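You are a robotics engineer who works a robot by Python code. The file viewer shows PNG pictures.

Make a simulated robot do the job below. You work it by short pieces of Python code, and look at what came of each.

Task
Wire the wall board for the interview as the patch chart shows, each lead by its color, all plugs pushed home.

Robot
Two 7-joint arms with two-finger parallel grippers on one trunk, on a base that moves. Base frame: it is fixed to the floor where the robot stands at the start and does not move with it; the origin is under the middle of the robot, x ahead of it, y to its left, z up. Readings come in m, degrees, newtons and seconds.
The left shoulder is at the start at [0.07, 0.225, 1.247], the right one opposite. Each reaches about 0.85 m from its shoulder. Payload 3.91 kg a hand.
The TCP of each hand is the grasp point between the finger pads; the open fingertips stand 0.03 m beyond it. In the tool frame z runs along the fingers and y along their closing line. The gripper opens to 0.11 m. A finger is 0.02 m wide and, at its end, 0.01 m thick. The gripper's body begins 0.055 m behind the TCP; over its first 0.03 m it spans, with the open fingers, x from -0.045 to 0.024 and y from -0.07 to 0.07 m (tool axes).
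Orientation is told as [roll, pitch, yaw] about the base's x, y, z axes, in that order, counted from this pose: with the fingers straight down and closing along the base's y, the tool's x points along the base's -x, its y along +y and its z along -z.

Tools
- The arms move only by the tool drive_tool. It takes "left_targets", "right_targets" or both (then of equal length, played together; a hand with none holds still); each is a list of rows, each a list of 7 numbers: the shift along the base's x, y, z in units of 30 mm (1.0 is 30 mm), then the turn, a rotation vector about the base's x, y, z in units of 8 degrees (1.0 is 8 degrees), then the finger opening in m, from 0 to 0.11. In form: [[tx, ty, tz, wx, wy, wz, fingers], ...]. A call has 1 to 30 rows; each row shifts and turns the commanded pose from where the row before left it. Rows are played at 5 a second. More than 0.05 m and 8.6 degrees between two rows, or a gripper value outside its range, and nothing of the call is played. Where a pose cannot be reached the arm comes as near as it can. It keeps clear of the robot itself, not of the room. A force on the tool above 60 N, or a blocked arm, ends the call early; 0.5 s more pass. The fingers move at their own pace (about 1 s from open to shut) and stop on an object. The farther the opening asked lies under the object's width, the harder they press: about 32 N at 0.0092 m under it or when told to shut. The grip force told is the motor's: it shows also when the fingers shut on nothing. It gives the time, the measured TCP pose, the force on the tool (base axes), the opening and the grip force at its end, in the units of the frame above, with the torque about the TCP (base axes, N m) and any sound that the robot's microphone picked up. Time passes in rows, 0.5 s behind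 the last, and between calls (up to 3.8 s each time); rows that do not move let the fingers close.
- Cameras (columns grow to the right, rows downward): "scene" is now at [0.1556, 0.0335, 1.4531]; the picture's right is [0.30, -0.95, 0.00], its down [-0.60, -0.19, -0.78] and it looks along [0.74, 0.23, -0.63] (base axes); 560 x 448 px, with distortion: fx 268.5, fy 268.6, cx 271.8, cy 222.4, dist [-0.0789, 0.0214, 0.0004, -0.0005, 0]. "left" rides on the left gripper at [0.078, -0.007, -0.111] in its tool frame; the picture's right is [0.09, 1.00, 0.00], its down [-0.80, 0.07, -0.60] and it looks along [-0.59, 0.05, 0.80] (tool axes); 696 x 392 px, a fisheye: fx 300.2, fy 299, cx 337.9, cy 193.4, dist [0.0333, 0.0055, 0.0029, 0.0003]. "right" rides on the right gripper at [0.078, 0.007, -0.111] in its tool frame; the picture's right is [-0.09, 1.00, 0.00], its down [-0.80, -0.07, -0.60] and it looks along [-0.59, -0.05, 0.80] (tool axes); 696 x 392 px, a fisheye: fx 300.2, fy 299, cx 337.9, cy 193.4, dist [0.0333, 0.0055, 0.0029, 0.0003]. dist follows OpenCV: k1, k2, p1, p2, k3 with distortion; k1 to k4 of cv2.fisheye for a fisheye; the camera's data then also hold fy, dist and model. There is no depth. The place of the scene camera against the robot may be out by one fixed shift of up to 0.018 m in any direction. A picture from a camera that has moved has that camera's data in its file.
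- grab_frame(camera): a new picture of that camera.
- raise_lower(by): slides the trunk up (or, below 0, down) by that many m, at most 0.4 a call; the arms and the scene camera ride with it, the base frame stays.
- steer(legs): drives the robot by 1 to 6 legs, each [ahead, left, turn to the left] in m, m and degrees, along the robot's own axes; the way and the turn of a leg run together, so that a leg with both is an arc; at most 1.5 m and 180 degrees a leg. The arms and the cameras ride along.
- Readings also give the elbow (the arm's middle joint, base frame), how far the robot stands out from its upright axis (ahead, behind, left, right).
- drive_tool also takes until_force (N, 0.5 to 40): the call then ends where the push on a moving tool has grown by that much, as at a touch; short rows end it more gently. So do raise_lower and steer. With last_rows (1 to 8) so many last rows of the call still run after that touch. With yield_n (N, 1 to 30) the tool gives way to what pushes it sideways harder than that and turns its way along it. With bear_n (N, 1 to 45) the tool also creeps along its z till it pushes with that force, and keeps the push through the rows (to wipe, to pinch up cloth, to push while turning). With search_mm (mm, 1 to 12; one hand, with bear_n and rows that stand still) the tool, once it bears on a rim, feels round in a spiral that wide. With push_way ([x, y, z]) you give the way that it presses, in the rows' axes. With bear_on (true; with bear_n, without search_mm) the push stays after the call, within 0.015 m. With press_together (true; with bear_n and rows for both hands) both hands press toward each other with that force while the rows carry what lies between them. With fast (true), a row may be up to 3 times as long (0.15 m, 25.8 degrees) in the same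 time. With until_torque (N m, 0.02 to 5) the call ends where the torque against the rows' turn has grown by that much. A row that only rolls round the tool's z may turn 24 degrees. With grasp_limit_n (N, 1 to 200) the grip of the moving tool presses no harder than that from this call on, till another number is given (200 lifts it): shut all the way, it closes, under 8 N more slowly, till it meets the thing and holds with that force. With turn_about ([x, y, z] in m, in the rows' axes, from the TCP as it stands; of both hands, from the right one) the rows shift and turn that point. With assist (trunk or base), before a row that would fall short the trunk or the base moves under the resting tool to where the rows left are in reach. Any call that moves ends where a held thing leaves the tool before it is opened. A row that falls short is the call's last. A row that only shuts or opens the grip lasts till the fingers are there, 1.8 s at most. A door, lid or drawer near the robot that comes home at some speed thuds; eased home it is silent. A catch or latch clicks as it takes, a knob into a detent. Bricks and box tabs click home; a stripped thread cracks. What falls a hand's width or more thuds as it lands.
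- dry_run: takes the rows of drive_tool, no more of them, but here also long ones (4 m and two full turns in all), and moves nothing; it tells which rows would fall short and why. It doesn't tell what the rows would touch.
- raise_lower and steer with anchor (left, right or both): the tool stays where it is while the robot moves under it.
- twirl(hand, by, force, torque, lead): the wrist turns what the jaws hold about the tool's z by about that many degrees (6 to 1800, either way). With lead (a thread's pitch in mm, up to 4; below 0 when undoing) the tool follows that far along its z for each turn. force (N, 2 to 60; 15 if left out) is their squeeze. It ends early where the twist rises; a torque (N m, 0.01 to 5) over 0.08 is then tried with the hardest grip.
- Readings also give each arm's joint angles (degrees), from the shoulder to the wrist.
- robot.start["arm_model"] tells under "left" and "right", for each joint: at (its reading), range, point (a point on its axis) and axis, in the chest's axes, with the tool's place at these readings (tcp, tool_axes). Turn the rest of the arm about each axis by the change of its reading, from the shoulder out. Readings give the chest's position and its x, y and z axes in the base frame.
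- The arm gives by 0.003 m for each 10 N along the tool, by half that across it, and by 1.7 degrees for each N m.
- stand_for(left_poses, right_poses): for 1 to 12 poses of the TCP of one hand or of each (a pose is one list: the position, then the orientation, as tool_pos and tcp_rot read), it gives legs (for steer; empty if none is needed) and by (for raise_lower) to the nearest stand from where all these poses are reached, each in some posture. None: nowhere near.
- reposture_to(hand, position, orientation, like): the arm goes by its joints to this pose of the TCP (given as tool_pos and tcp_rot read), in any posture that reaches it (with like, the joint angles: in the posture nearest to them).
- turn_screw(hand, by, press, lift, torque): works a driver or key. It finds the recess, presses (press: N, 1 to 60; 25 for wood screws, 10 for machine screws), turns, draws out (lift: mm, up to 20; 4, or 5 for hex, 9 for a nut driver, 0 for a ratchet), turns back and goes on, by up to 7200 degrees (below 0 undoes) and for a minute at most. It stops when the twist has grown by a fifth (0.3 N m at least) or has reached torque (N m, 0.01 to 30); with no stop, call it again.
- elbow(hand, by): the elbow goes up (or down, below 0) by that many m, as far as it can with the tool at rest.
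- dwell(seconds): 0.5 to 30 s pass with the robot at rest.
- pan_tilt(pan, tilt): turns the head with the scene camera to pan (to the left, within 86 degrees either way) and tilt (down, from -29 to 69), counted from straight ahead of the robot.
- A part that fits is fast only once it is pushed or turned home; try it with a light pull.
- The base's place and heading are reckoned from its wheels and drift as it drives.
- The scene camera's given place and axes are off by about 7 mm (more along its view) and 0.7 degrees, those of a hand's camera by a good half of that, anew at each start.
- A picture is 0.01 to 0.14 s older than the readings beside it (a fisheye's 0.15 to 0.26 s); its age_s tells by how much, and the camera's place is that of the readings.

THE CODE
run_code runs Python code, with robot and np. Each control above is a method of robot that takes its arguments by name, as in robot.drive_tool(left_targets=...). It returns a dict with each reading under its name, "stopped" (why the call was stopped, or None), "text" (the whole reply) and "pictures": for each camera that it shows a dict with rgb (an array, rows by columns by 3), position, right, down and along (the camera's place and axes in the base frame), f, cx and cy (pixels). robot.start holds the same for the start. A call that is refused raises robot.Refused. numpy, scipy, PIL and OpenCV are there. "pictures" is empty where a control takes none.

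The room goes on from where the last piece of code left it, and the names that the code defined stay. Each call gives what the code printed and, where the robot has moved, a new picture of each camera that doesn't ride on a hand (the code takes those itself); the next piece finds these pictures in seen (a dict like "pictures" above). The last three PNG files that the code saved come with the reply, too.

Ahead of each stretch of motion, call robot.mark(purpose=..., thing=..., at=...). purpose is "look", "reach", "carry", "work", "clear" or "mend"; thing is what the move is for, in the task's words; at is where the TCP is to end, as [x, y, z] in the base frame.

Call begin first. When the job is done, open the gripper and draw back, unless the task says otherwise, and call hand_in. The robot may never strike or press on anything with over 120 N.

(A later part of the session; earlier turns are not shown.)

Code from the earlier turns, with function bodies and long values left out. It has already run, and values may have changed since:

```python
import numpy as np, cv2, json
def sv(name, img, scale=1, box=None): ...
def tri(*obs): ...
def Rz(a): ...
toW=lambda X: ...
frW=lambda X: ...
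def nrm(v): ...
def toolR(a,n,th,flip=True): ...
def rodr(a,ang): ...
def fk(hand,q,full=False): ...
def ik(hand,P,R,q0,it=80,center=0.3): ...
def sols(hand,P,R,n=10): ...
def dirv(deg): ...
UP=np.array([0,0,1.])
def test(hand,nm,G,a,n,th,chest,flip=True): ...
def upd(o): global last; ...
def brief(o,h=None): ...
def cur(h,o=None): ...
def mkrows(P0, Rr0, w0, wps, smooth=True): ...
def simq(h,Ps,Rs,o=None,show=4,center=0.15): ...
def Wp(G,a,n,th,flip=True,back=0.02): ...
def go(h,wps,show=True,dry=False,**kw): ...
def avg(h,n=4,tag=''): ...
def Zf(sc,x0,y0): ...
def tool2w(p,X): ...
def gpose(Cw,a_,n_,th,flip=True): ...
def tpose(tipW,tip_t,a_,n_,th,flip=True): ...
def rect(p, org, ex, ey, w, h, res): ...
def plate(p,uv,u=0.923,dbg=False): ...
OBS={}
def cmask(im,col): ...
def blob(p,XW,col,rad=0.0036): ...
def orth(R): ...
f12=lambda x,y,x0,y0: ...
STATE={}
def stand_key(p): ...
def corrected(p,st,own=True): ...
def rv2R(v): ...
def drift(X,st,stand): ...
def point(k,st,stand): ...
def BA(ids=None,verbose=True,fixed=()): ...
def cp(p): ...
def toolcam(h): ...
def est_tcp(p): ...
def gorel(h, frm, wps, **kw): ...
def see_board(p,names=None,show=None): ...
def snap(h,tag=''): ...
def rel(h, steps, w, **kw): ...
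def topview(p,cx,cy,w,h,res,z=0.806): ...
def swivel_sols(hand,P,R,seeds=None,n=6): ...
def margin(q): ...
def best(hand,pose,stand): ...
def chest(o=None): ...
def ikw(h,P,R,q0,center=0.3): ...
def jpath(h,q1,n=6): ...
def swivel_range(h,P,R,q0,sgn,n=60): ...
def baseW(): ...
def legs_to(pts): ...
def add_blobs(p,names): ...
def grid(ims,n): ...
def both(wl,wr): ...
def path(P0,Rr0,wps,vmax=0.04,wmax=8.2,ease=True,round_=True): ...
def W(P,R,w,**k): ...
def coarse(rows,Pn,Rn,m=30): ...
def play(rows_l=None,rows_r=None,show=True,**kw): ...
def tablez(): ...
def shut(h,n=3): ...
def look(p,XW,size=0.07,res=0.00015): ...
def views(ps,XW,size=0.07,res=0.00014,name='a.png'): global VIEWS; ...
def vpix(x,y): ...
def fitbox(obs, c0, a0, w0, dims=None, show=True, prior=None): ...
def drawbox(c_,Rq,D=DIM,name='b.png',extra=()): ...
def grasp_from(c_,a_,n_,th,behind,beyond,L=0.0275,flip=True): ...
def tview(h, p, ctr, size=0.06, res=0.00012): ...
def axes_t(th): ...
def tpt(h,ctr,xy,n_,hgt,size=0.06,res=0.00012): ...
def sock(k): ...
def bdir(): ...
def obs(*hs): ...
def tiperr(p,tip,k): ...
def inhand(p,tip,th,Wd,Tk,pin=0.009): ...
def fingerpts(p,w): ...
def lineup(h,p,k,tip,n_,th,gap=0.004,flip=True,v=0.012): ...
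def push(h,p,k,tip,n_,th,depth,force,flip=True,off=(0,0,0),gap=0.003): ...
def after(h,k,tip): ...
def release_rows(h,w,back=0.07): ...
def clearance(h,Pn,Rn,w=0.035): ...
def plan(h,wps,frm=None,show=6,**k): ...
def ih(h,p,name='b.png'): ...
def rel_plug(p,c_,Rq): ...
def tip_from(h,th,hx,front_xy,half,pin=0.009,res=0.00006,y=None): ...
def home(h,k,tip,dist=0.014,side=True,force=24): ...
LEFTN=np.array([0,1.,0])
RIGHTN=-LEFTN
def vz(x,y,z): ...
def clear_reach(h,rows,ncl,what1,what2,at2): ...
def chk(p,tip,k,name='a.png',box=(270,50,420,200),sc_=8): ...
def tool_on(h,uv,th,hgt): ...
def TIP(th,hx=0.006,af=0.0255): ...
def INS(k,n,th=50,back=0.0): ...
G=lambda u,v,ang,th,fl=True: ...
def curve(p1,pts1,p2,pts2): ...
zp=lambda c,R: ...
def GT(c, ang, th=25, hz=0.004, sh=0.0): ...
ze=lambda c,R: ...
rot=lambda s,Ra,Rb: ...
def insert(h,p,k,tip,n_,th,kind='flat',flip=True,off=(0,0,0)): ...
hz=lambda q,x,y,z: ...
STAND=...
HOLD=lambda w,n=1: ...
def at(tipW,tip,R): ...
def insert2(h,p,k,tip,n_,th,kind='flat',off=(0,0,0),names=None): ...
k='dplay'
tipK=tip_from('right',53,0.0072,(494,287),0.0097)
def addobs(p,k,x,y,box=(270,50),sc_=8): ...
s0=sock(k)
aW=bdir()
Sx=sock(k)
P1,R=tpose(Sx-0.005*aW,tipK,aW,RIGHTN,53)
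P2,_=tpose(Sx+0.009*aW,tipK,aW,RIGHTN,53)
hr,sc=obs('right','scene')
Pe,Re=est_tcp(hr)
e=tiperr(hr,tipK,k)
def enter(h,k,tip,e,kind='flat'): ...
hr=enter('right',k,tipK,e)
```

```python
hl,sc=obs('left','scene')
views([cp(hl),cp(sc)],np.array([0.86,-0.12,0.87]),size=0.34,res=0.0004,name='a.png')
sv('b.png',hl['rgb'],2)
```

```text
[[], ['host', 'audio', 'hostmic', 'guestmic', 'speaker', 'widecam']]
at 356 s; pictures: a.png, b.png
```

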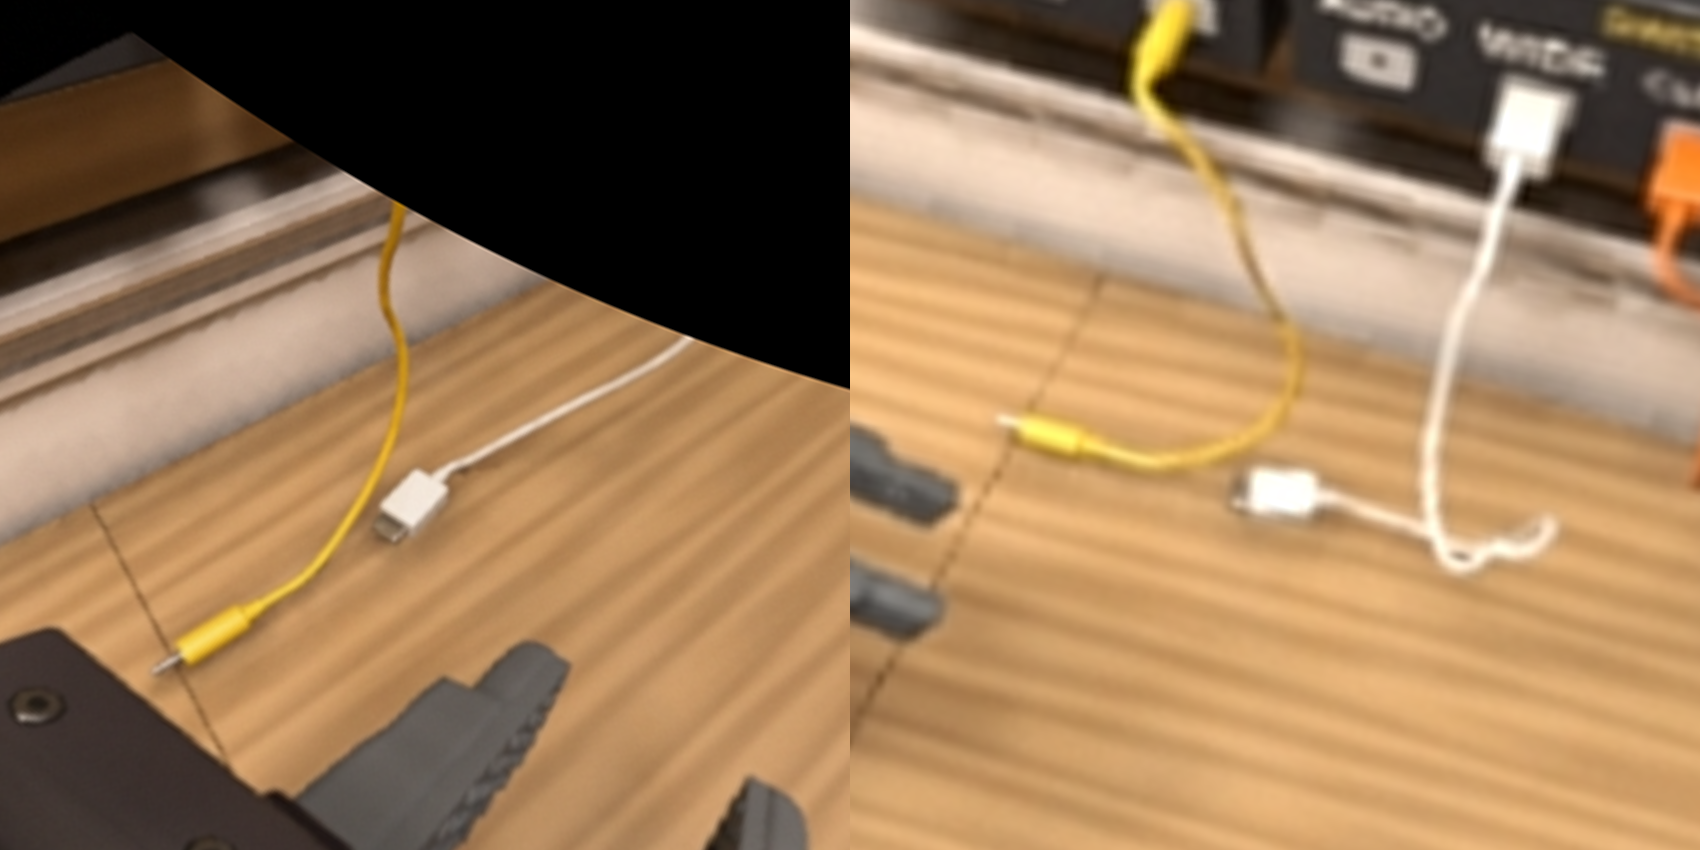

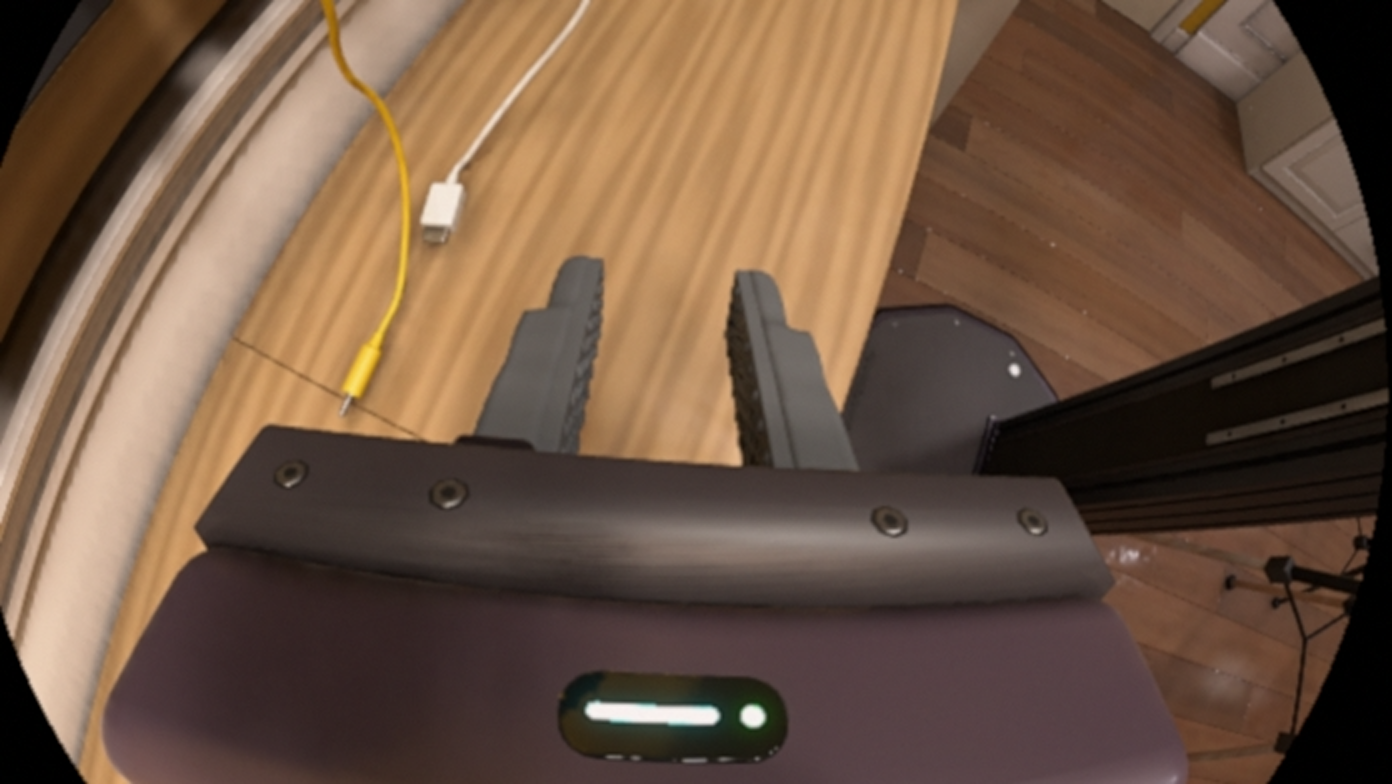

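```python
def vtri(a,b):
    X,r=tri(vpix(*a),vpix(*b)); return toW(X),np.abs(r).max()
print('W front',vtri((397,519),(1252,490)),'rear',vtri((432,480),(1315,492)))
print('W on z',vz(397,517,0.811),vz(432,478,0.811))
print('Y tip',vtri((155,671),(998,420)),'front',vtri((186,653),(1018,428)),'rear',vtri((243,617),(1080,444)))
print('Y on z',vz(155,671,0.806),vz(186,653,0.806),vz(243,617,0.806))
def vcurve(A,B):
    p1=vpix(*A[0])[0]; p2=vpix(*B[0])[0]
    return curve(p1,[vpix(*a)[1] for a in A],p2,[vpix(*b)[1] for b in B])
Y=vcurve([(305,577),(350,520),(380,470),(400,410),(403,350),(385,290),(398,210)],[(1100,452),(1160,463),(1230,448),(1280,415),(1297,365),(1285,320),(1255,270),(1230,200),(1195,145),(1150,105),(1142,75)])
Wc=vcurve([(470,462),(550,418),(620,380),(685,342)],[(1330,497),(1380,515),(1430,535),(1480,548),(1530,545),(1552,522)])
```

```text
W front (array([ 0.8646, -0.1077,  0.8085]), np.float64(0.3)) rear (array([ 0.8732, -0.1334,  0.8091]), np.float64(0.2))
W on z [ 0.8637 -0.1073  0.811 ] [ 0.8726 -0.1331  0.811 ]
Y tip (array([0.8603, 0.0109, 0.8062]), np.float64(0.0)) front (array([ 0.8555, -0.0023,  0.814 ]), np.float64(0.3)) rear (array([ 0.8613, -0.0283,  0.8067]), np.float64(0.1))
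Y on z [0.8604 0.0109 0.806 ] [ 0.8604 -0.0023  0.806 ] [ 0.8616 -0.0284  0.806 ]
[198. 149.] [ 0.859 -0.057  0.814] 0.0
[202. 122.] [ 0.868 -0.086  0.821] 0.0
[203.  99.] [ 0.872 -0.105  0.84 ] 0.1
[199.  74.] [ 0.875 -0.118  0.865] 0.1
[190.  51.] [ 0.877 -0.122  0.897] 0.0
[172.  33.] [ 0.874 -0.113  0.932] 0.0
[163.   2.] [ 0.859 -0.11   0.974] 0.0
[234.  79.] [ 0.9   -0.179  0.761] 0.1
[255.  49.] [ 0.858 -0.191  0.83 ] 0.0
[275.  25.] [ 0.826 -0.192  0.882] 0.0
[292.   2.] [ 0.796 -0.177  0.933] 0.0
at 356 s; pictures: none, as the robot has not moved
```

```python
cW2=np.array([0.8685,-0.1203,0.8057]); cB=np.array([0.861,-0.0153,0.806])
poses=[('left','W2 tip',GT(cW2,-71.5,45)),('left','W2 down',GT(np.array([0.72,-0.13]),-115,35)),('left','B tip',GT(cB,-80,45)),('left','B down',GT(np.array([0.76,-0.07]),-115,35)),
       ('right','W2 grip',G(0.72,-0.13,85,53)),('right','widecam',INS('widecam',UP,53)),('right','widecam56',INS('widecam',UP,58)),('right','B grip',G(0.76,-0.07,85,53)),('right','audio',INS('audio',UP,53)),('right','audio-l',INS('audio',nrm(UP+0.4*LEFTN),53))]
for st in [(0.284,-0.289,0,1.325),(0.283,-0.22,0,1.325),(0.283,-0.168,0,1.325),(0.283,-0.12,0,1.325),(0.275,-0.07,0,1.325),(0.283,-0.168,0,1.38)]:
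    print(st,[(n,best(h,p,st)[0]) for h,n,p in poses])
```

```text
(0.284, -0.289, 0, 1.325) [('W2 tip', 36), ('W2 down', 10), ('B tip', 19), ('B down', 10), ('W2 grip', 37), ('widecam', 18), ('widecam56', 21), ('B grip', 21), ('audio', 19), ('audio-l', 8)]
(0.283, -0.22, 0, 1.325) [('W2 tip', 38), ('W2 down', 16), ('B tip', 28), ('B down', 15), ('W2 grip', 37), ('widecam', 18), ('widecam56', 22), ('B grip', 34), ('audio', 31), ('audio-l', 21)]
(0.283, -0.168, 0, 1.325) [('W2 tip', 38), ('W2 down', 20), ('B tip', 31), ('B down', 18), ('W2 grip', 35), ('widecam', 18), ('widecam56', 23), ('B grip', 40), ('audio', 40), ('audio-l', 26)]
(0.283, -0.12, 0, 1.325) [('W2 tip', 36), ('W2 down', 24), ('B tip', 33), ('B down', 22), ('W2 grip', 32), ('widecam', 19), ('widecam56', 25), ('B grip', 38), ('audio', 43), ('audio-l', 27)]
(0.275, -0.07, 0, 1.325) [('W2 tip', 30), ('W2 down', 28), ('B tip', 30), ('B down', 22), ('W2 grip', 30), ('widecam', 20), ('widecam56', 27), ('B grip', 36), ('audio', 41), ('audio-l', 32)]
(0.283, -0.168, 0, 1.38) [('W2 tip', 23), ('W2 down', 20), ('B tip', 14), ('B down', 14), ('W2 grip', 35), ('widecam', 26), ('widecam56', 31), ('B grip', 32), ('audio', 41), ('audio-l', 30)]
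at 356 s; pictures: none, as the robot has not moved
```

```python
Pc,Rc=cur('right')
_,Rw=G(0.72,-0.13,80,53)
wps=[W(Pc,Rc,0.03,n=3),W(Pc-0.035*Rc[:,2],Rc,0.03,v=0.018),W(Pc-0.085*Rc[:,2],Rc,0.03),W(frW([0.735,-0.58,1.0]),rot(0.5,Rc,Rw),0.034),W(frW([0.675,-0.51,0.95]),Rw,0.034)]
rowsR=plan('right',wps,show=5)
```

```text
21 rows; every row is in reach
clear: body-board 0.050 (row 0), fingers-board 0.003, body-table 0.144, fingers-table 0.124
0 [ 36  65 -75  93  28  18 -23] 0.0 elb [ 0.45 -0.78  1.21]
5 [ 23  68 -63  97  26  21 -26] 0.0 elb [ 0.41 -0.79  1.21]
10 [ 15  77 -60  95  26  42 -47] 0.0 elb [ 0.39 -0.8   1.24]
15 [ 24  81 -64  96  -2  52 -95] 0.0 elb [ 0.39 -0.81  1.27]
20 [  33   80  -67  106  -29   33 -139] 0.0 elb [ 0.4  -0.81  1.27]
21 [  34   80  -68  108  -32   27 -146] 0.0 elb [ 0.4  -0.81  1.27]
at 356 s; pictures: scene
```

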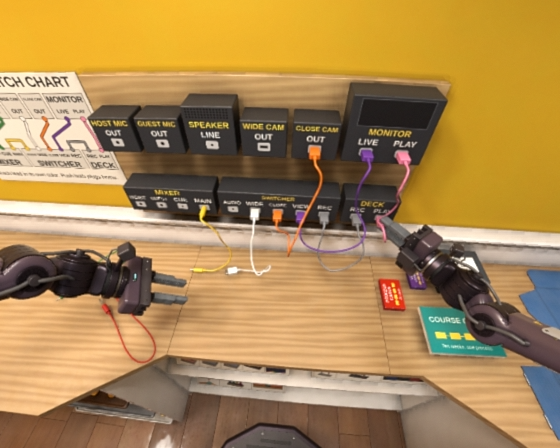

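```python
robot.mark(purpose='clear',thing='pink plug in DECK PLAY',at=list(map(float,frW([0.675,-0.51,0.95]))))
o=play(rows_r=rowsR[:7])
hr=snap('right'); sv('a.png',hr['rgb'],2)
```

```text
t=358.7 stopped=None
 right W=[ 0.7985 -0.5738  1.0334] rpy=[-90.1, 3.6, 143.0] F=[-0.   0.3  0.7] M=[-0.04 -0.08  0.  ] w=0.0338 g=0.0 q=[30, 78, -80, 100, 39, 25, -23]
 right joints allow a turn about the tool's z of: [200.0, -150.0]
at 359 s; pictures: scene, a.png
```

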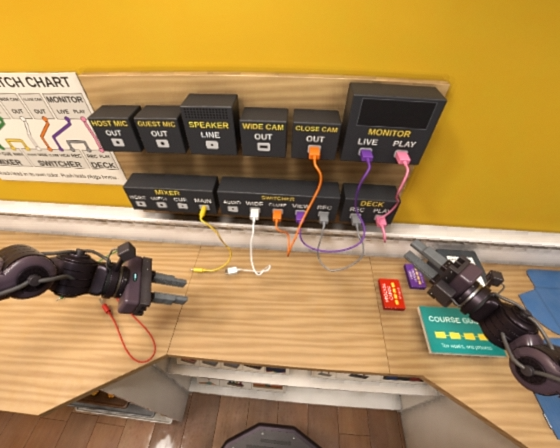

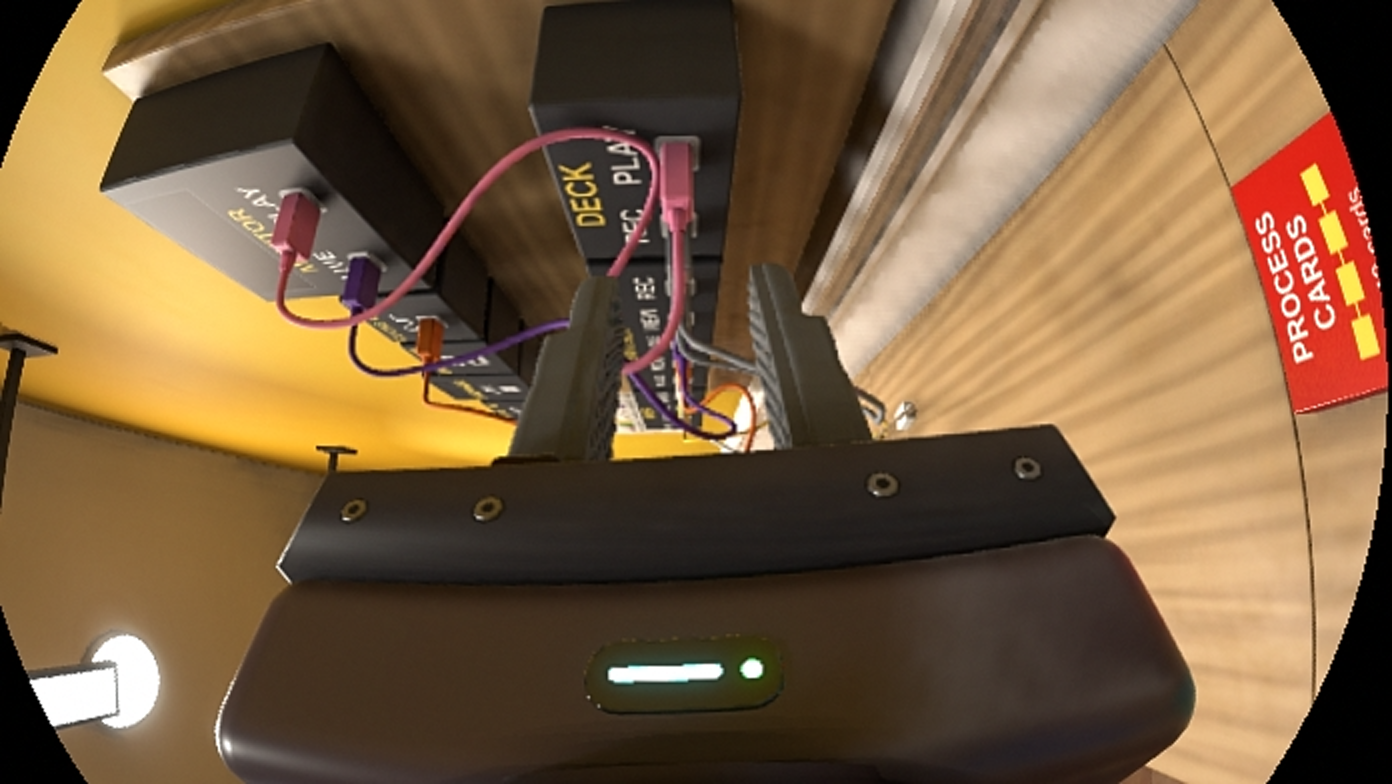

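```python
o=play(rows_r=rowsR[7:])
print(baseW(), legs_to([(0.278,-0.08,0)]))
Pl,Rl=cur('left')
robot.mark(purpose='reach',thing='second white plug',at=list(map(float,Pl+frW([-0.006,0.209,0]))))
o=upd(robot.steer(legs=legs_to([(0.278,-0.08,0)]))); STAND+=1; brief(o); print(baseW())
hl,hr,sc=obs('left','right','scene'); aW=bdir(); print(STATE['s_%d'%STAND])
```

```text
t=361.9 stopped=None
 right W=[ 0.6731 -0.5114  0.9488] rpy=[-0.2, 53.0, -86.3] F=[-0.   0.3 -0.4] M=[-0.02  0.04  0.02] w=0.0338 g=0.0 q=[56, 81, -93, 109, -27, 29, -144]
 right joints allow a turn about the tool's z of: [310.0, -30.0]
(array([ 0.2844, -0.2893]), np.float64(0.0)) [[-0.006401396137578674, 0.20928495618506682, 0.0]]
t=364.1 stopped=None
 left W=[0.6918 0.174  0.9803] rpy=[-0.3, 50.0, 123.2] F=[0.9 0.5 0.7] M=[ 0.03  0.02 -0.01] w=0.0320 g=0.1 q=[89, 86, -122, 113, -24, 24, -133]
 right W=[ 0.6646 -0.2966  0.95  ] rpy=[-0.3, 53.0, -86.3] F=[-0.6 -0.6  0. ] M=[-0.03 -0.01  0.02] w=0.0338 g=0.1 q=[56, 81, -93, 109, -27, 29, -143]
(array([ 0.2778, -0.0749]), np.float64(0.1999999999999993))
[[], [], ['cue', 'hostmic', 'guestmic', 'speaker', 'widecam']]
[-0.0016  0.0038 -0.0001 -0.0001 -0.0001  0.0065]
at 364 s; pictures: scene
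```

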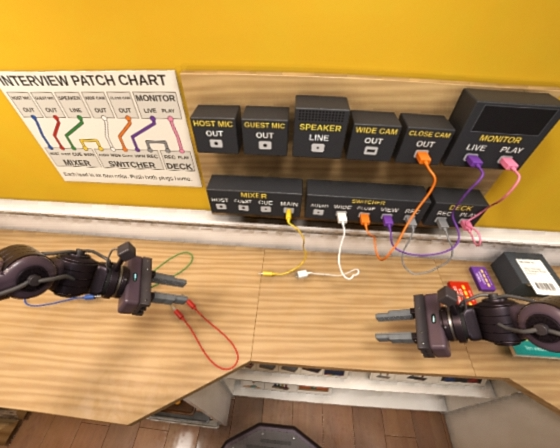

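```python
views([cp(hl),cp(sc),cp(hr)],np.array([0.86,-0.12,0.89]),size=0.33,res=0.0005,name='a.png')
sv('b.png',hr['rgb'],2)
```

```text
at 364 s; pictures: a.png, b.png
```

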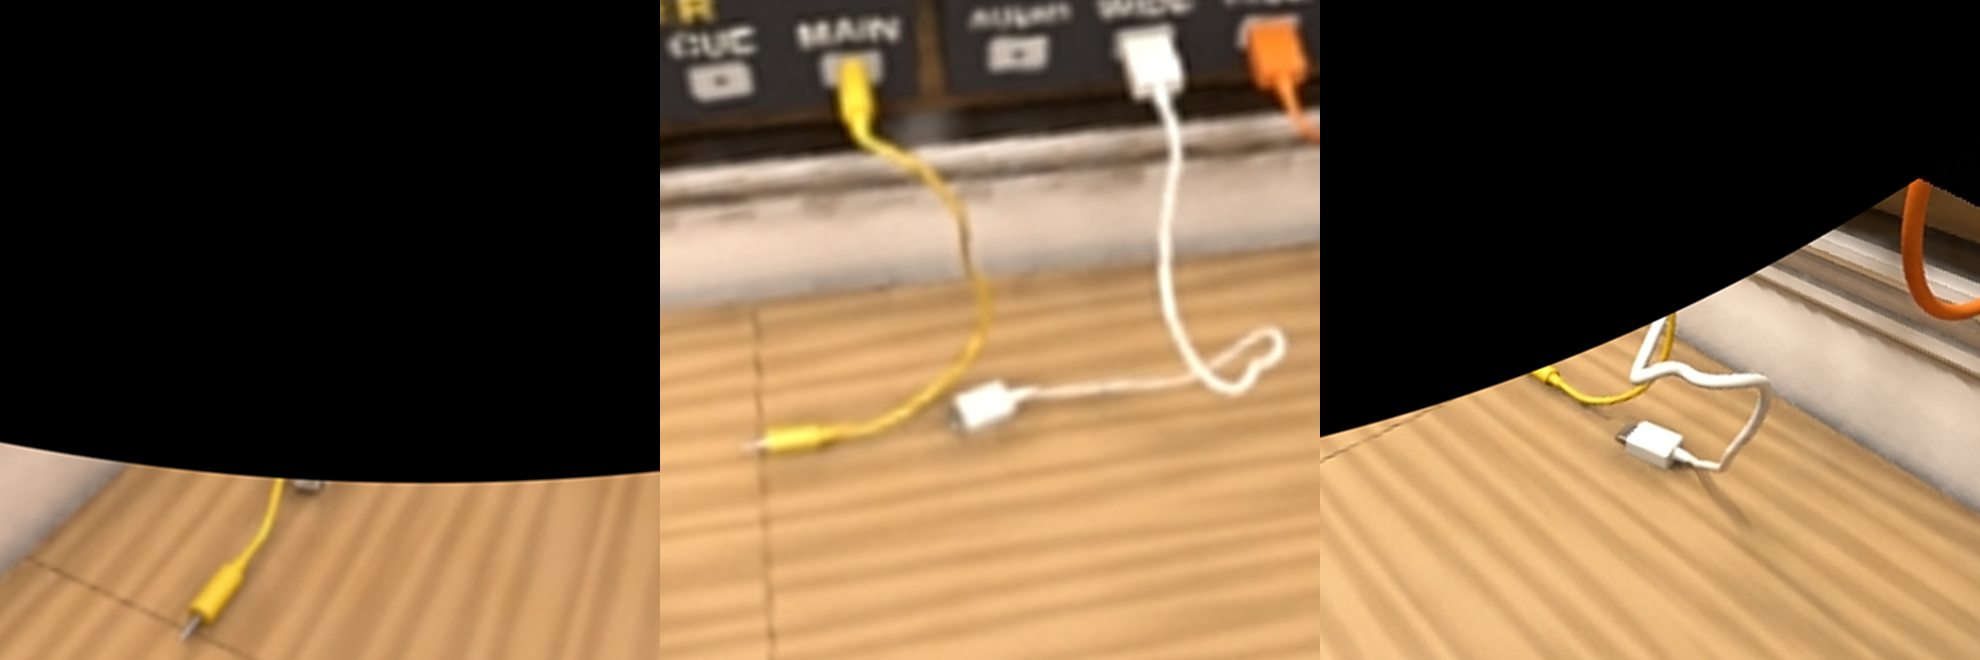

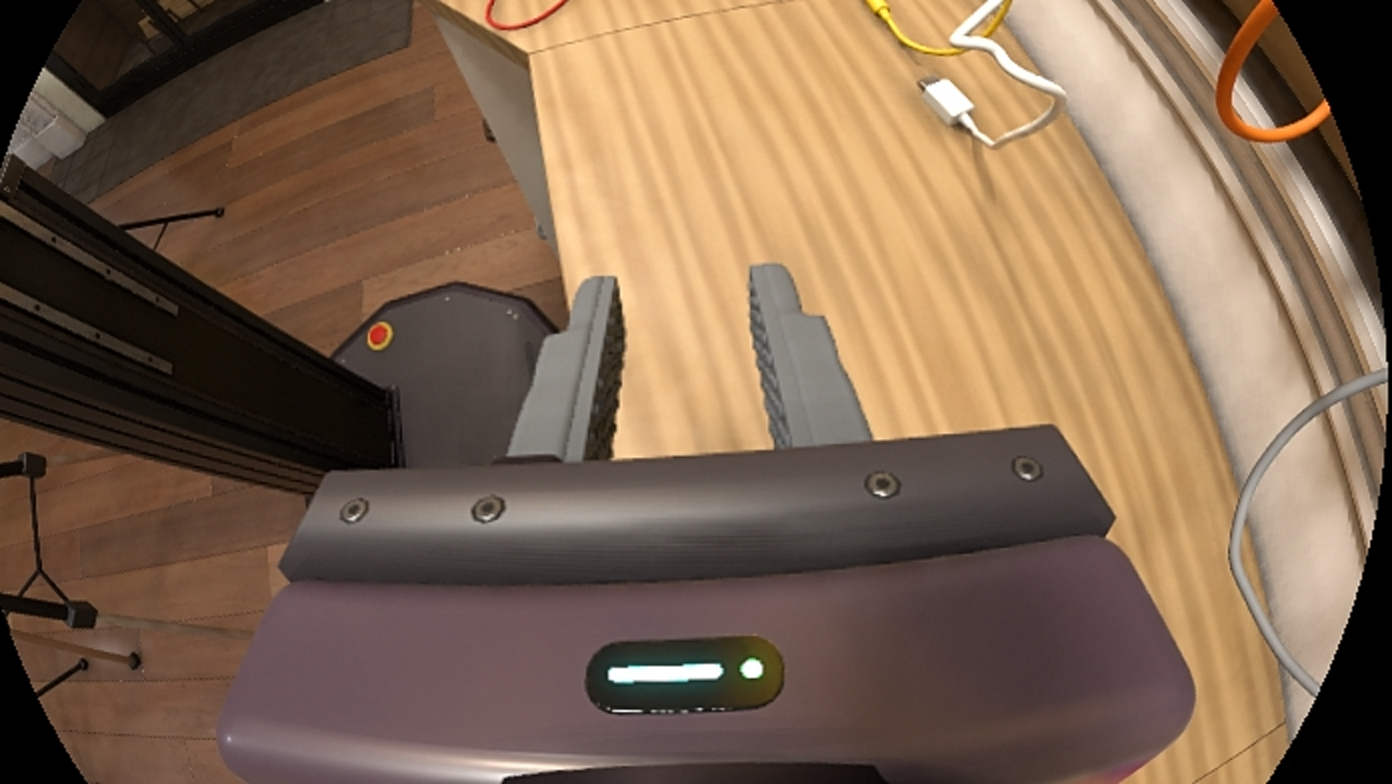

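```python
print(vtri((962,411),(1637,429)),vtri((1008,396),(1672,444)))
print(vz(1637,429,0.811),vz(1672,444,0.811),vz(962,409,0.811),vz(1008,394,0.811))
Wc=vcurve([(1165,230),(1168,290),(1185,350),(1228,388),(1255,370),(1280,345),(1265,332),(1220,365),(1150,385),(1080,391)],[(1665,318),(1650,345),(1637,378),(1670,368),(1715,382),(1760,380),(1760,415),(1740,445),(1720,468),(1695,462)])
print(toW(cur('left')[0]))
```

```text
(array([ 0.8627, -0.1053,  0.8132]), np.float64(0.6)) (array([ 0.8665, -0.1309,  0.817 ]), np.float64(0.3))
[ 0.8653 -0.1031  0.811 ] [ 0.8717 -0.126   0.811 ] [ 0.8644 -0.1055  0.811 ] [ 0.8711 -0.1315  0.811 ]
[340. 247.] [ 0.863 -0.204  0.921] 39.8
[339. 258.] [ 0.848 -0.205  0.916] 11.4
[340. 270.] [ 0.808 -0.204  0.933] 0.0
[347. 278.] [ 0.799 -0.226  0.911] 0.1
[353. 276.] [ 0.796 -0.235  0.929] 0.0
[358. 272.] [ 0.787 -0.24   0.962] 0.0
[356. 269.] [ 0.8   -0.237  0.953] 0.1
[346. 274.] [ 0.81  -0.224  0.914] 0.1
[333. 275.] [ 0.83  -0.198  0.871] 0.0
[320. 274.] [ 0.851 -0.167  0.838] 0.0
[0.6918 0.174  0.9803]
at 364 s; pictures: none, as the robot has not moved
```

```python
ST=(0.278,-0.075,0.2,1.325)
cW2=np.array([0.868,-0.1175,0.8057])
for th in (48,52,55):
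    print(th,best('left',GT(cW2,-75,th),ST),[best('left',GT(np.array([0.72,-0.12]),a,th),ST) for a in (-105,-115,-125)])
Pg,Rg=GT(cW2,-75,54,hz=0.003)
lat=frW(dirv(15))
wps=[W(Pg-0.075*lat-0.05*Rg[:,2]+[0,0,0.03],Rg,0.03),W(Pg-0.04*lat+[0,0,0.016],Rg,0.03,v=0.025)]
rows=plan('left',wps,show=4)
```

```text
48 (28, [61, 15, -104, 48, -18, 23, -125]) [(30, [66, 21, -114, 67, -24, 31, -141]), (23, [70, 14, -123, 60, -21, 42, -143]), (13, [73, 6, -134, 51, -15, 54, -141])]
52 (27, [59, 15, -104, 48, -13, 26, -124]) [(31, [65, 21, -115, 65, -19, 35, -141]), (22, [69, 14, -125, 57, -16, 47, -141]), (11, [71, 5, -136, 47, -8, 59, -137])]
55 (26, [58, 16, -105, 47, -9, 29, -124]) [(31, [64, 21, -116, 63, -16, 39, -140]), (21, [68, 13, -126, 54, -12, 51, -139]), (10, [69, 5, -137, 44, -1, 63, -133])]
10 rows; every row is in reach
clear: body-board 0.070 (row 10), fingers-board 0.092, body-table 0.041, fingers-table 0.019
0 [  78   86 -110  112  -25   24 -133] 0.0 elb [0.38 0.45 1.31]
4 [  56   60  -91  102  -22   12 -130] 0.0 elb [0.48 0.4  1.23]
8 [  54   34  -91   79  -20   11 -131] 0.0 elb [0.56 0.3  1.17]
10 [  55   24  -95   64  -18   17 -131] 0.0 elb [0.58 0.25 1.16]
at 364 s; pictures: scene
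```

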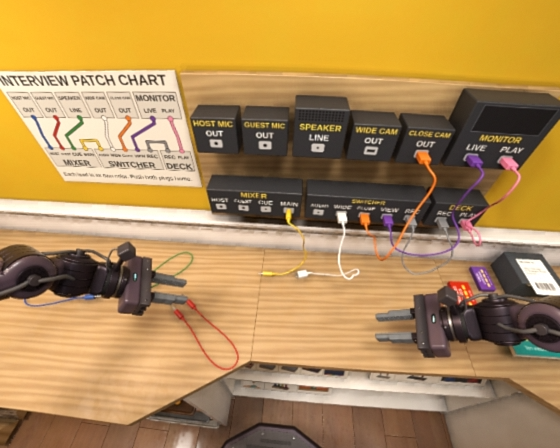

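```python
robot.mark(purpose='reach',thing='second white plug',at=list(map(float,Pg)))
o=play(rows_l=rows+HOLD(0.03))
hl,hr,sc=obs('left','right','scene')
views([cp(hl),cp(sc),cp(hr)],cW2,size=0.12,res=0.0002,name='a.png'); sv('b.png',hl['rgb'],2)
```

```text
t=366.7 stopped=None
 left W=[ 0.8235 -0.1066  0.8451] rpy=[-0.2, 53.9, 118.2] F=[-0.3  0.2  0. ] M=[ 0.03 -0.02  0.  ] w=0.0299 g=0.0 q=[64, 23, -113, 66, -3, 18, -117]
 left joints allow a turn about the tool's z of: [80.0, -360.0]
[[], [], ['host', 'cue', 'audio', 'hostmic', 'guestmic', 'speaker', 'widecam']]
at 367 s; pictures: scene, a.png, b.png
```

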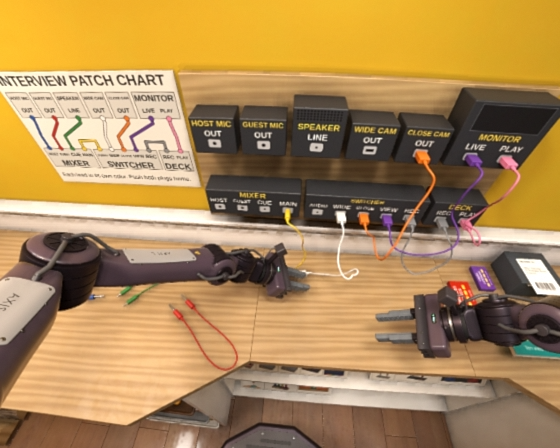

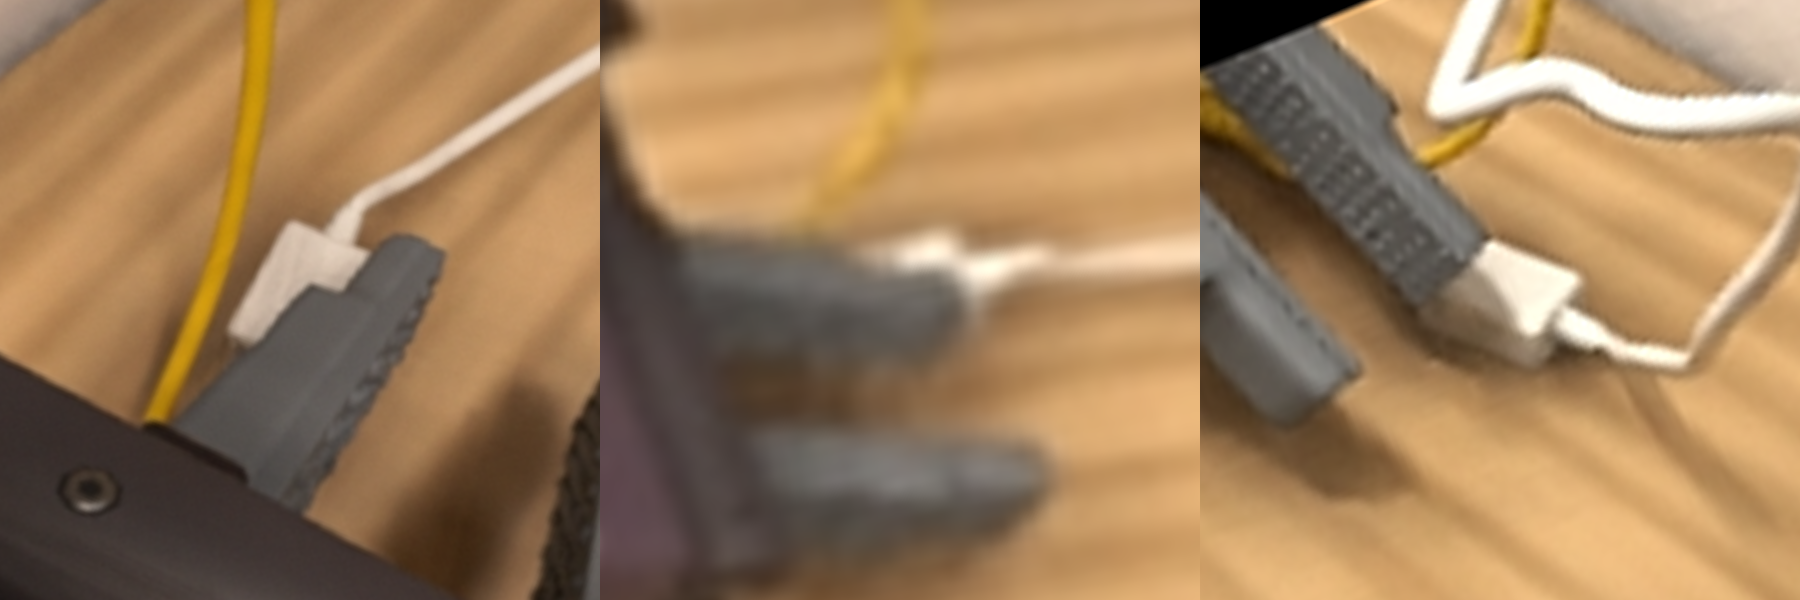

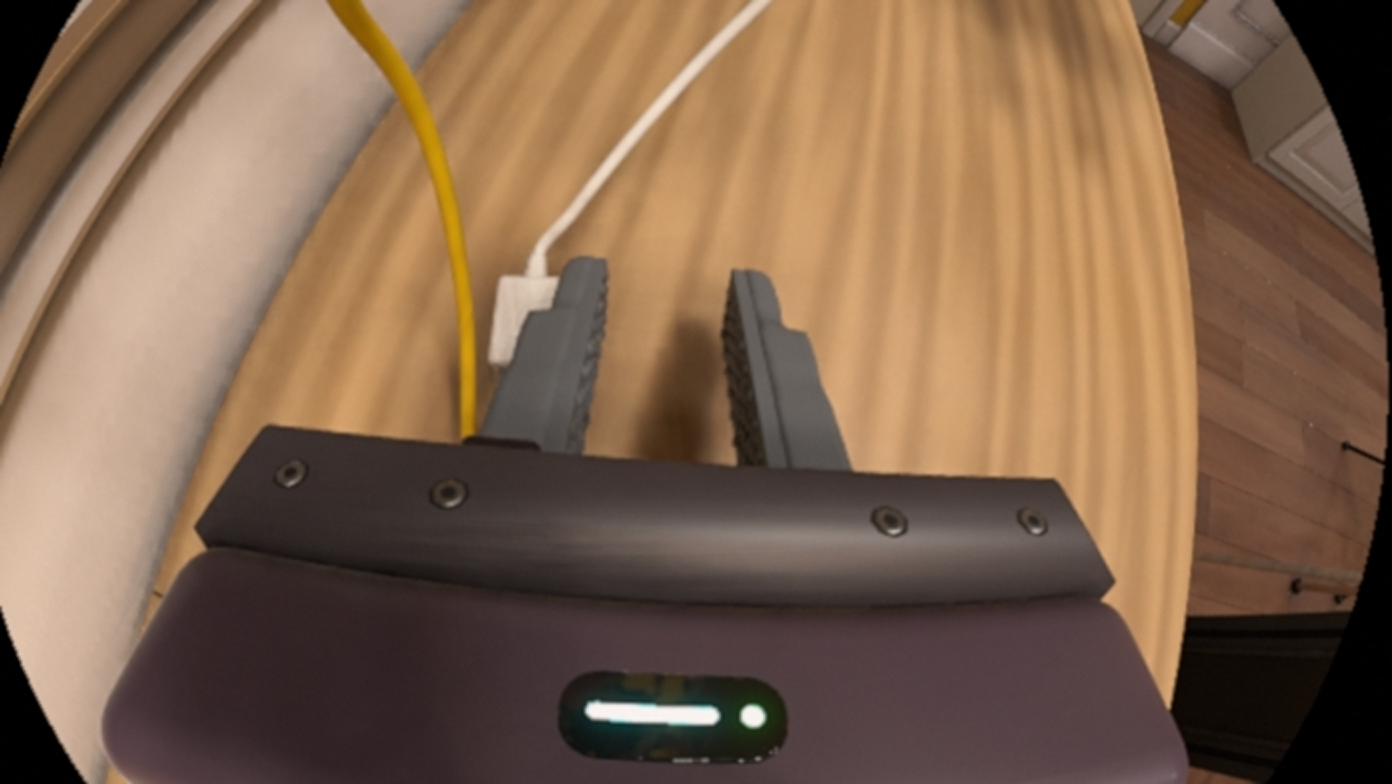

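```python
a1=vz(291,221,0.8112); a2=vz(228,330,0.8112); a3=vz(368,252,0.8112); print(a1,a2,a3)
ax=nrm(a2-a1); hd=np.degrees(np.arctan2(ax[1],ax[0])); cW2=(a1+a2)/2+dirv(hd+90)*0.0097; print(hd,cW2)
Pg,Rg=GT(cW2,hd-180,54,hz=0.003,sh=-0.002)
Pe,Re=est_tcp(hl); print(toW(Pe),toW(Pg))
rows=path(Pe,Re,[W(Pg+[0,0,0.015],Rg,0.03,v=0.014),W(Pg,Rg,0.03,v=0.008)])[0]
o=play(rows_l=rows+HOLD(0.03))
hl,hr,sc=obs('left','right','scene')
views([cp(hl),cp(sc),cp(hr)],cW2,size=0.12,res=0.0002,name='a.png'); sv('b.png',hl['rgb'],2)
```

```text
[ 0.8794 -0.1272  0.8112] [ 0.8718 -0.1016  0.8112] [ 0.8634 -0.1325  0.8112]
106.6071981846814 [ 0.8663 -0.1172  0.8112]
[ 0.8236 -0.1061  0.8454] [ 0.8602 -0.0967  0.8289]
t=368.6 stopped=None
 left W=[ 0.8614 -0.0965  0.829 ] rpy=[0.2, 54.0, 120.0] F=[-0.5 -0.9  0.4] M=[ 0.02 -0.    0.02] w=0.0299 g=0.0 q=[62, 18, -112, 53, -3, 24, -116]
 left joints allow a turn about the tool's z of: [90.0, -360.0]
[[], [], ['host', 'cue', 'hostmic', 'guestmic', 'speaker', 'widecam']]
at 369 s; pictures: scene, a.png, b.png
```

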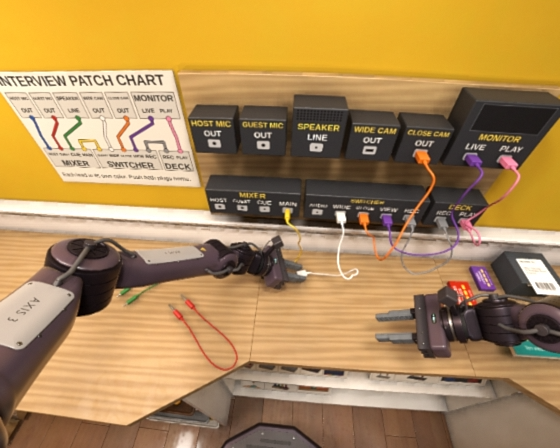

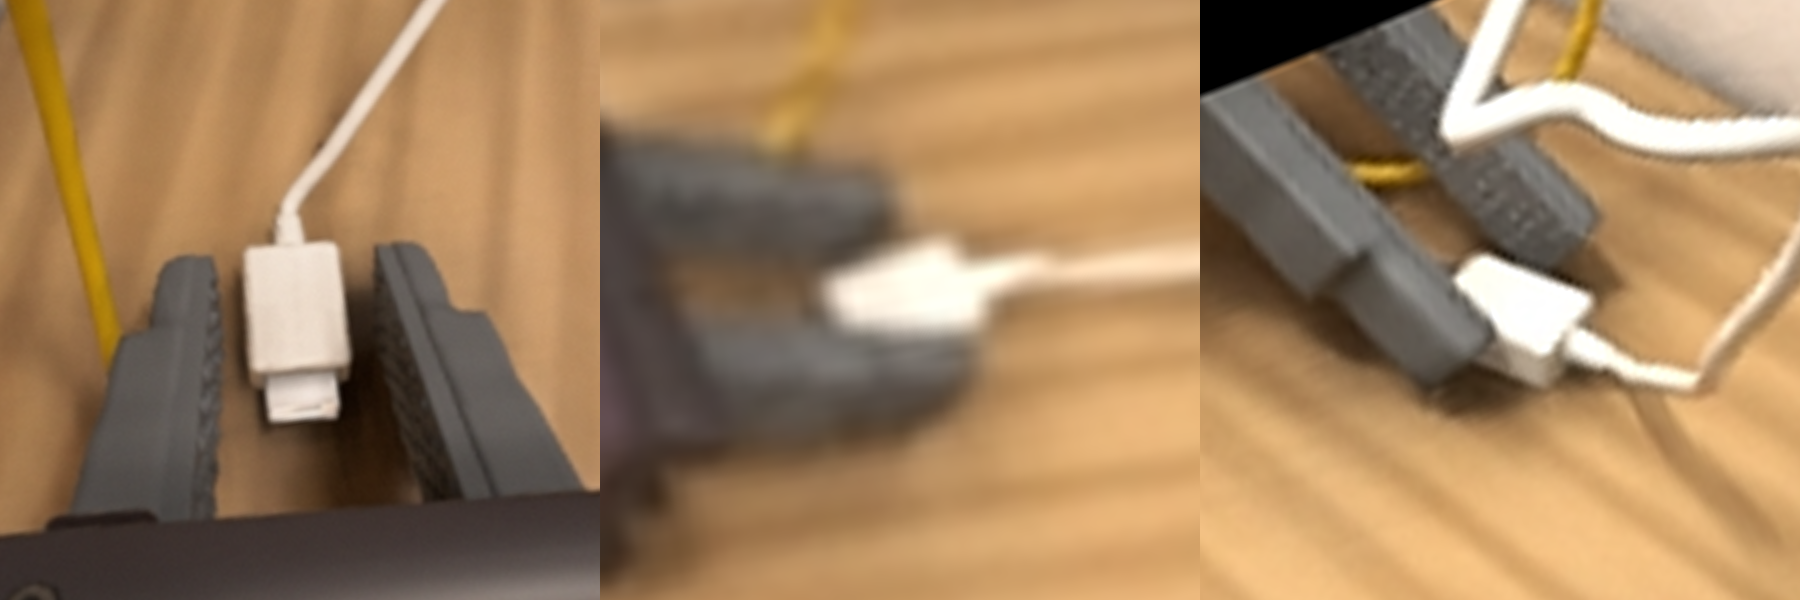

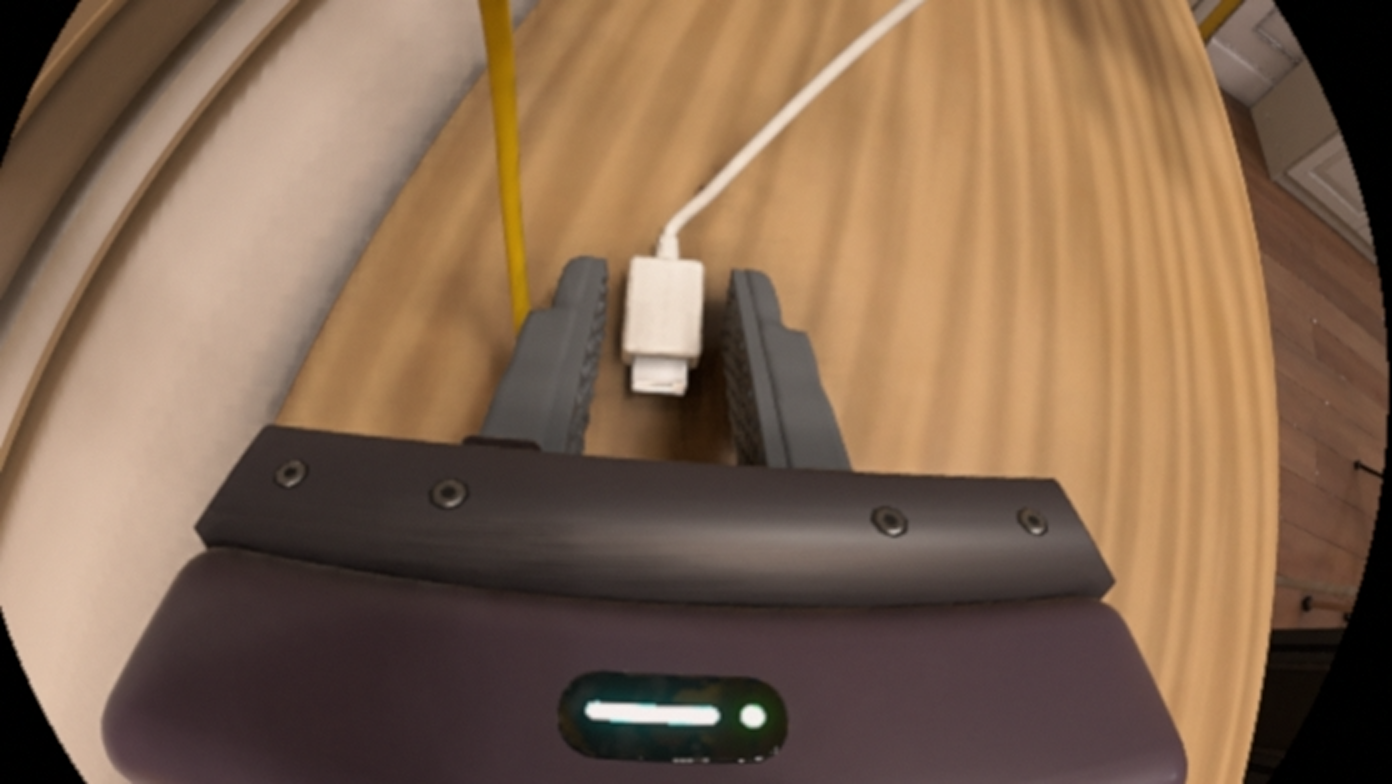

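```python
o=shut('left')
Pc,Rc=cur('left')
Pd,Rd=GT(np.array([0.71,-0.09]),-110,54,hz=0.004,sh=-0.002)
Pm,Rm=GT(np.array([0.81,-0.115]),-80,54,hz=0.018)
Pn_,Rn_=GT(np.array([0.725,-0.093]),-107,54,hz=0.018)
rows=plan('left',[W(Pc+frW([-0.015,0,0.012]),Rc,0,v=0.02),W(Pm,Rm,0,v=0.03),W(Pn_,Rn_,0,v=0.03),W(Pd,Rd,0,v=0.012)],show=0)
robot.mark(purpose='carry',thing='second white plug, out from under the board for a regrip',at=list(map(float,Pd)))
o=play(rows_l=rows)
hl,hr,sc=obs('left','right','scene')
views([cp(hl),cp(sc),cp(hr)],[0.73,-0.14,0.83],size=0.24,res=0.0004,name='a.png')
```

```text
t=370.0 stopped=None
 left W=[ 0.8616 -0.0964  0.829 ] rpy=[0.2, 54.0, 120.1] F=[1.1 0.3 0.3] M=[-0.01  0.01  0.02] w=0.0186 g=31.5 q=[62, 18, -112, 53, -3, 24, -116]
 left joints allow a turn about the tool's z of: [90.0, -360.0]
8 rows; every row is in reach
clear: body-board 0.035 (row 0), fingers-board 0.053, body-table 0.025, fingers-table 0.003
t=372.0 stopped=None
 left W=[ 0.7154 -0.072   0.8306] rpy=[0.2, 53.9, 83.4] F=[ 0.1  0.4 -0.6] M=[-0.04 -0.01 -0.03] w=0.0187 g=32.1 q=[71, 22, -128, 68, -8, 42, -136]
 left joints allow a turn about the tool's z of: [50.0, -360.0]
[[], [], ['host', 'cue', 'audio', 'hostmic', 'guestmic', 'speaker', 'widecam']]
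at 372 s; pictures: scene, a.png
```

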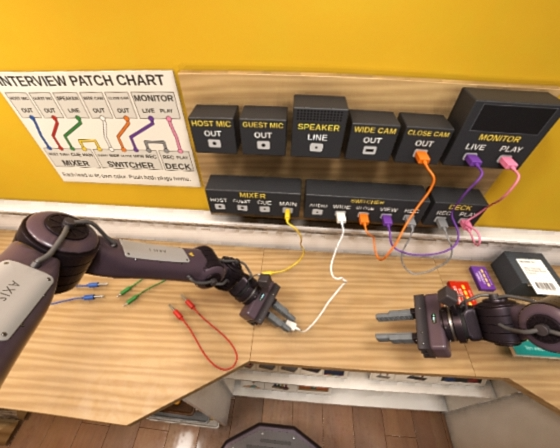

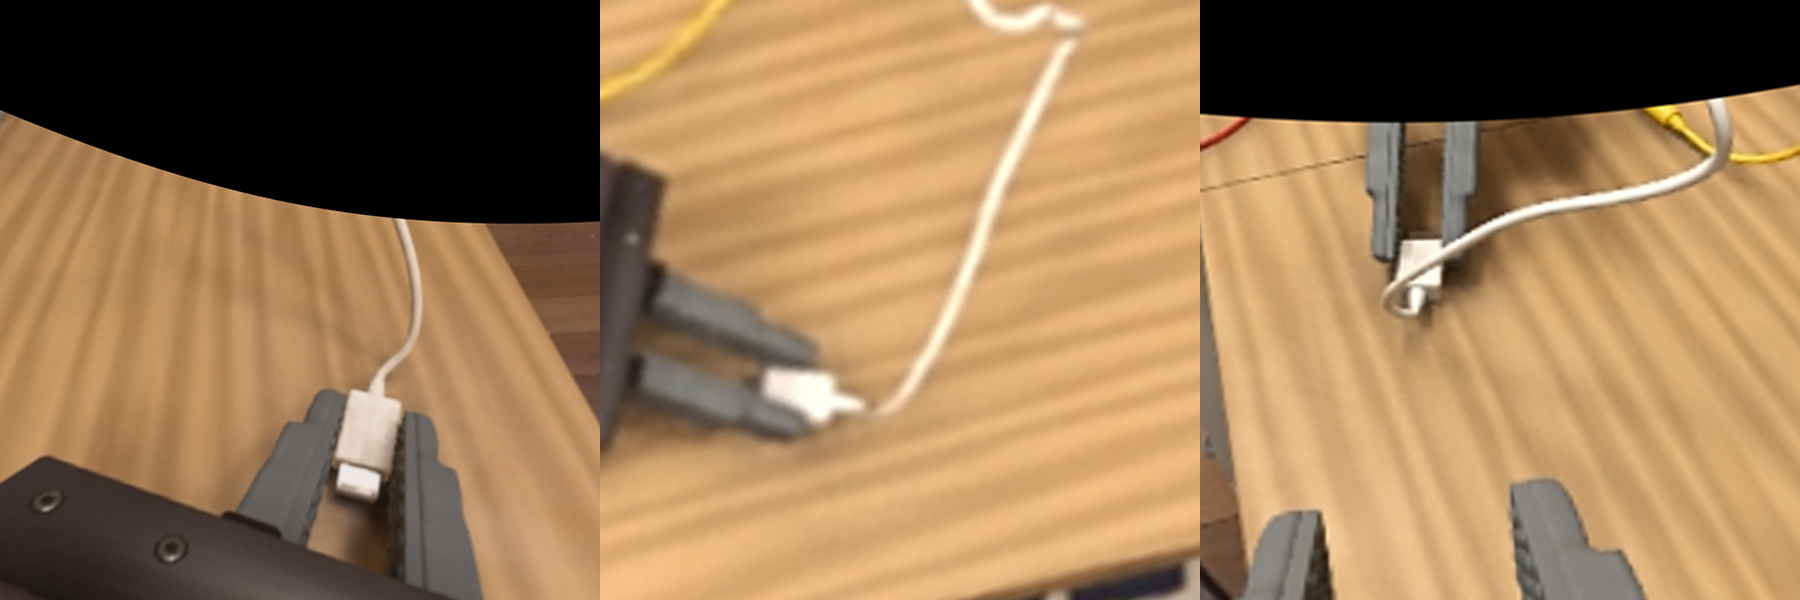

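```python
Wc=vcurve([(1388,303),(1405,278),(1450,250),(1500,222),(1560,205),(1620,197),(1680,183),(1718,160),(1718,110)],[(865,408),(893,403),(930,350),(965,285),(990,210),(1025,125),(1060,55),(1078,30),(1055,14)])
Pq,Rq=G(0.711,-0.088,85,53)
print(((frW(Wc)-Pq)@Rq).round(3))
```

```text
[333.  65.] [ 0.687 -0.128  0.83 ] 0.1
[339.  56.] [ 0.693 -0.142  0.857] 0.0
[356.  47.] [ 0.707 -0.16   0.885] 0.1
[376.  37.] [ 0.72  -0.17   0.903] 0.1
[399.  32.] [ 0.735 -0.181  0.916] 0.0
[422.  31.] [ 0.748 -0.192  0.924] 0.0
[445.  29.] [ 0.759 -0.203  0.936] 0.1
[459.  22.] [ 0.764 -0.211  0.948] 0.0
[460.   4.] [ 0.763 -0.206  0.96 ] 0.0
[[-0.014 -0.02  -0.019]
 [ 0.    -0.013 -0.047]
 [ 0.012  0.002 -0.077]
 [ 0.021  0.017 -0.095]
 [ 0.025  0.032 -0.111]
 [ 0.027  0.046 -0.123]
 [ 0.03   0.058 -0.138]
 [ 0.035  0.063 -0.151]
 [ 0.047  0.063 -0.155]]
at 372 s; pictures: none, as the robot has not moved
```

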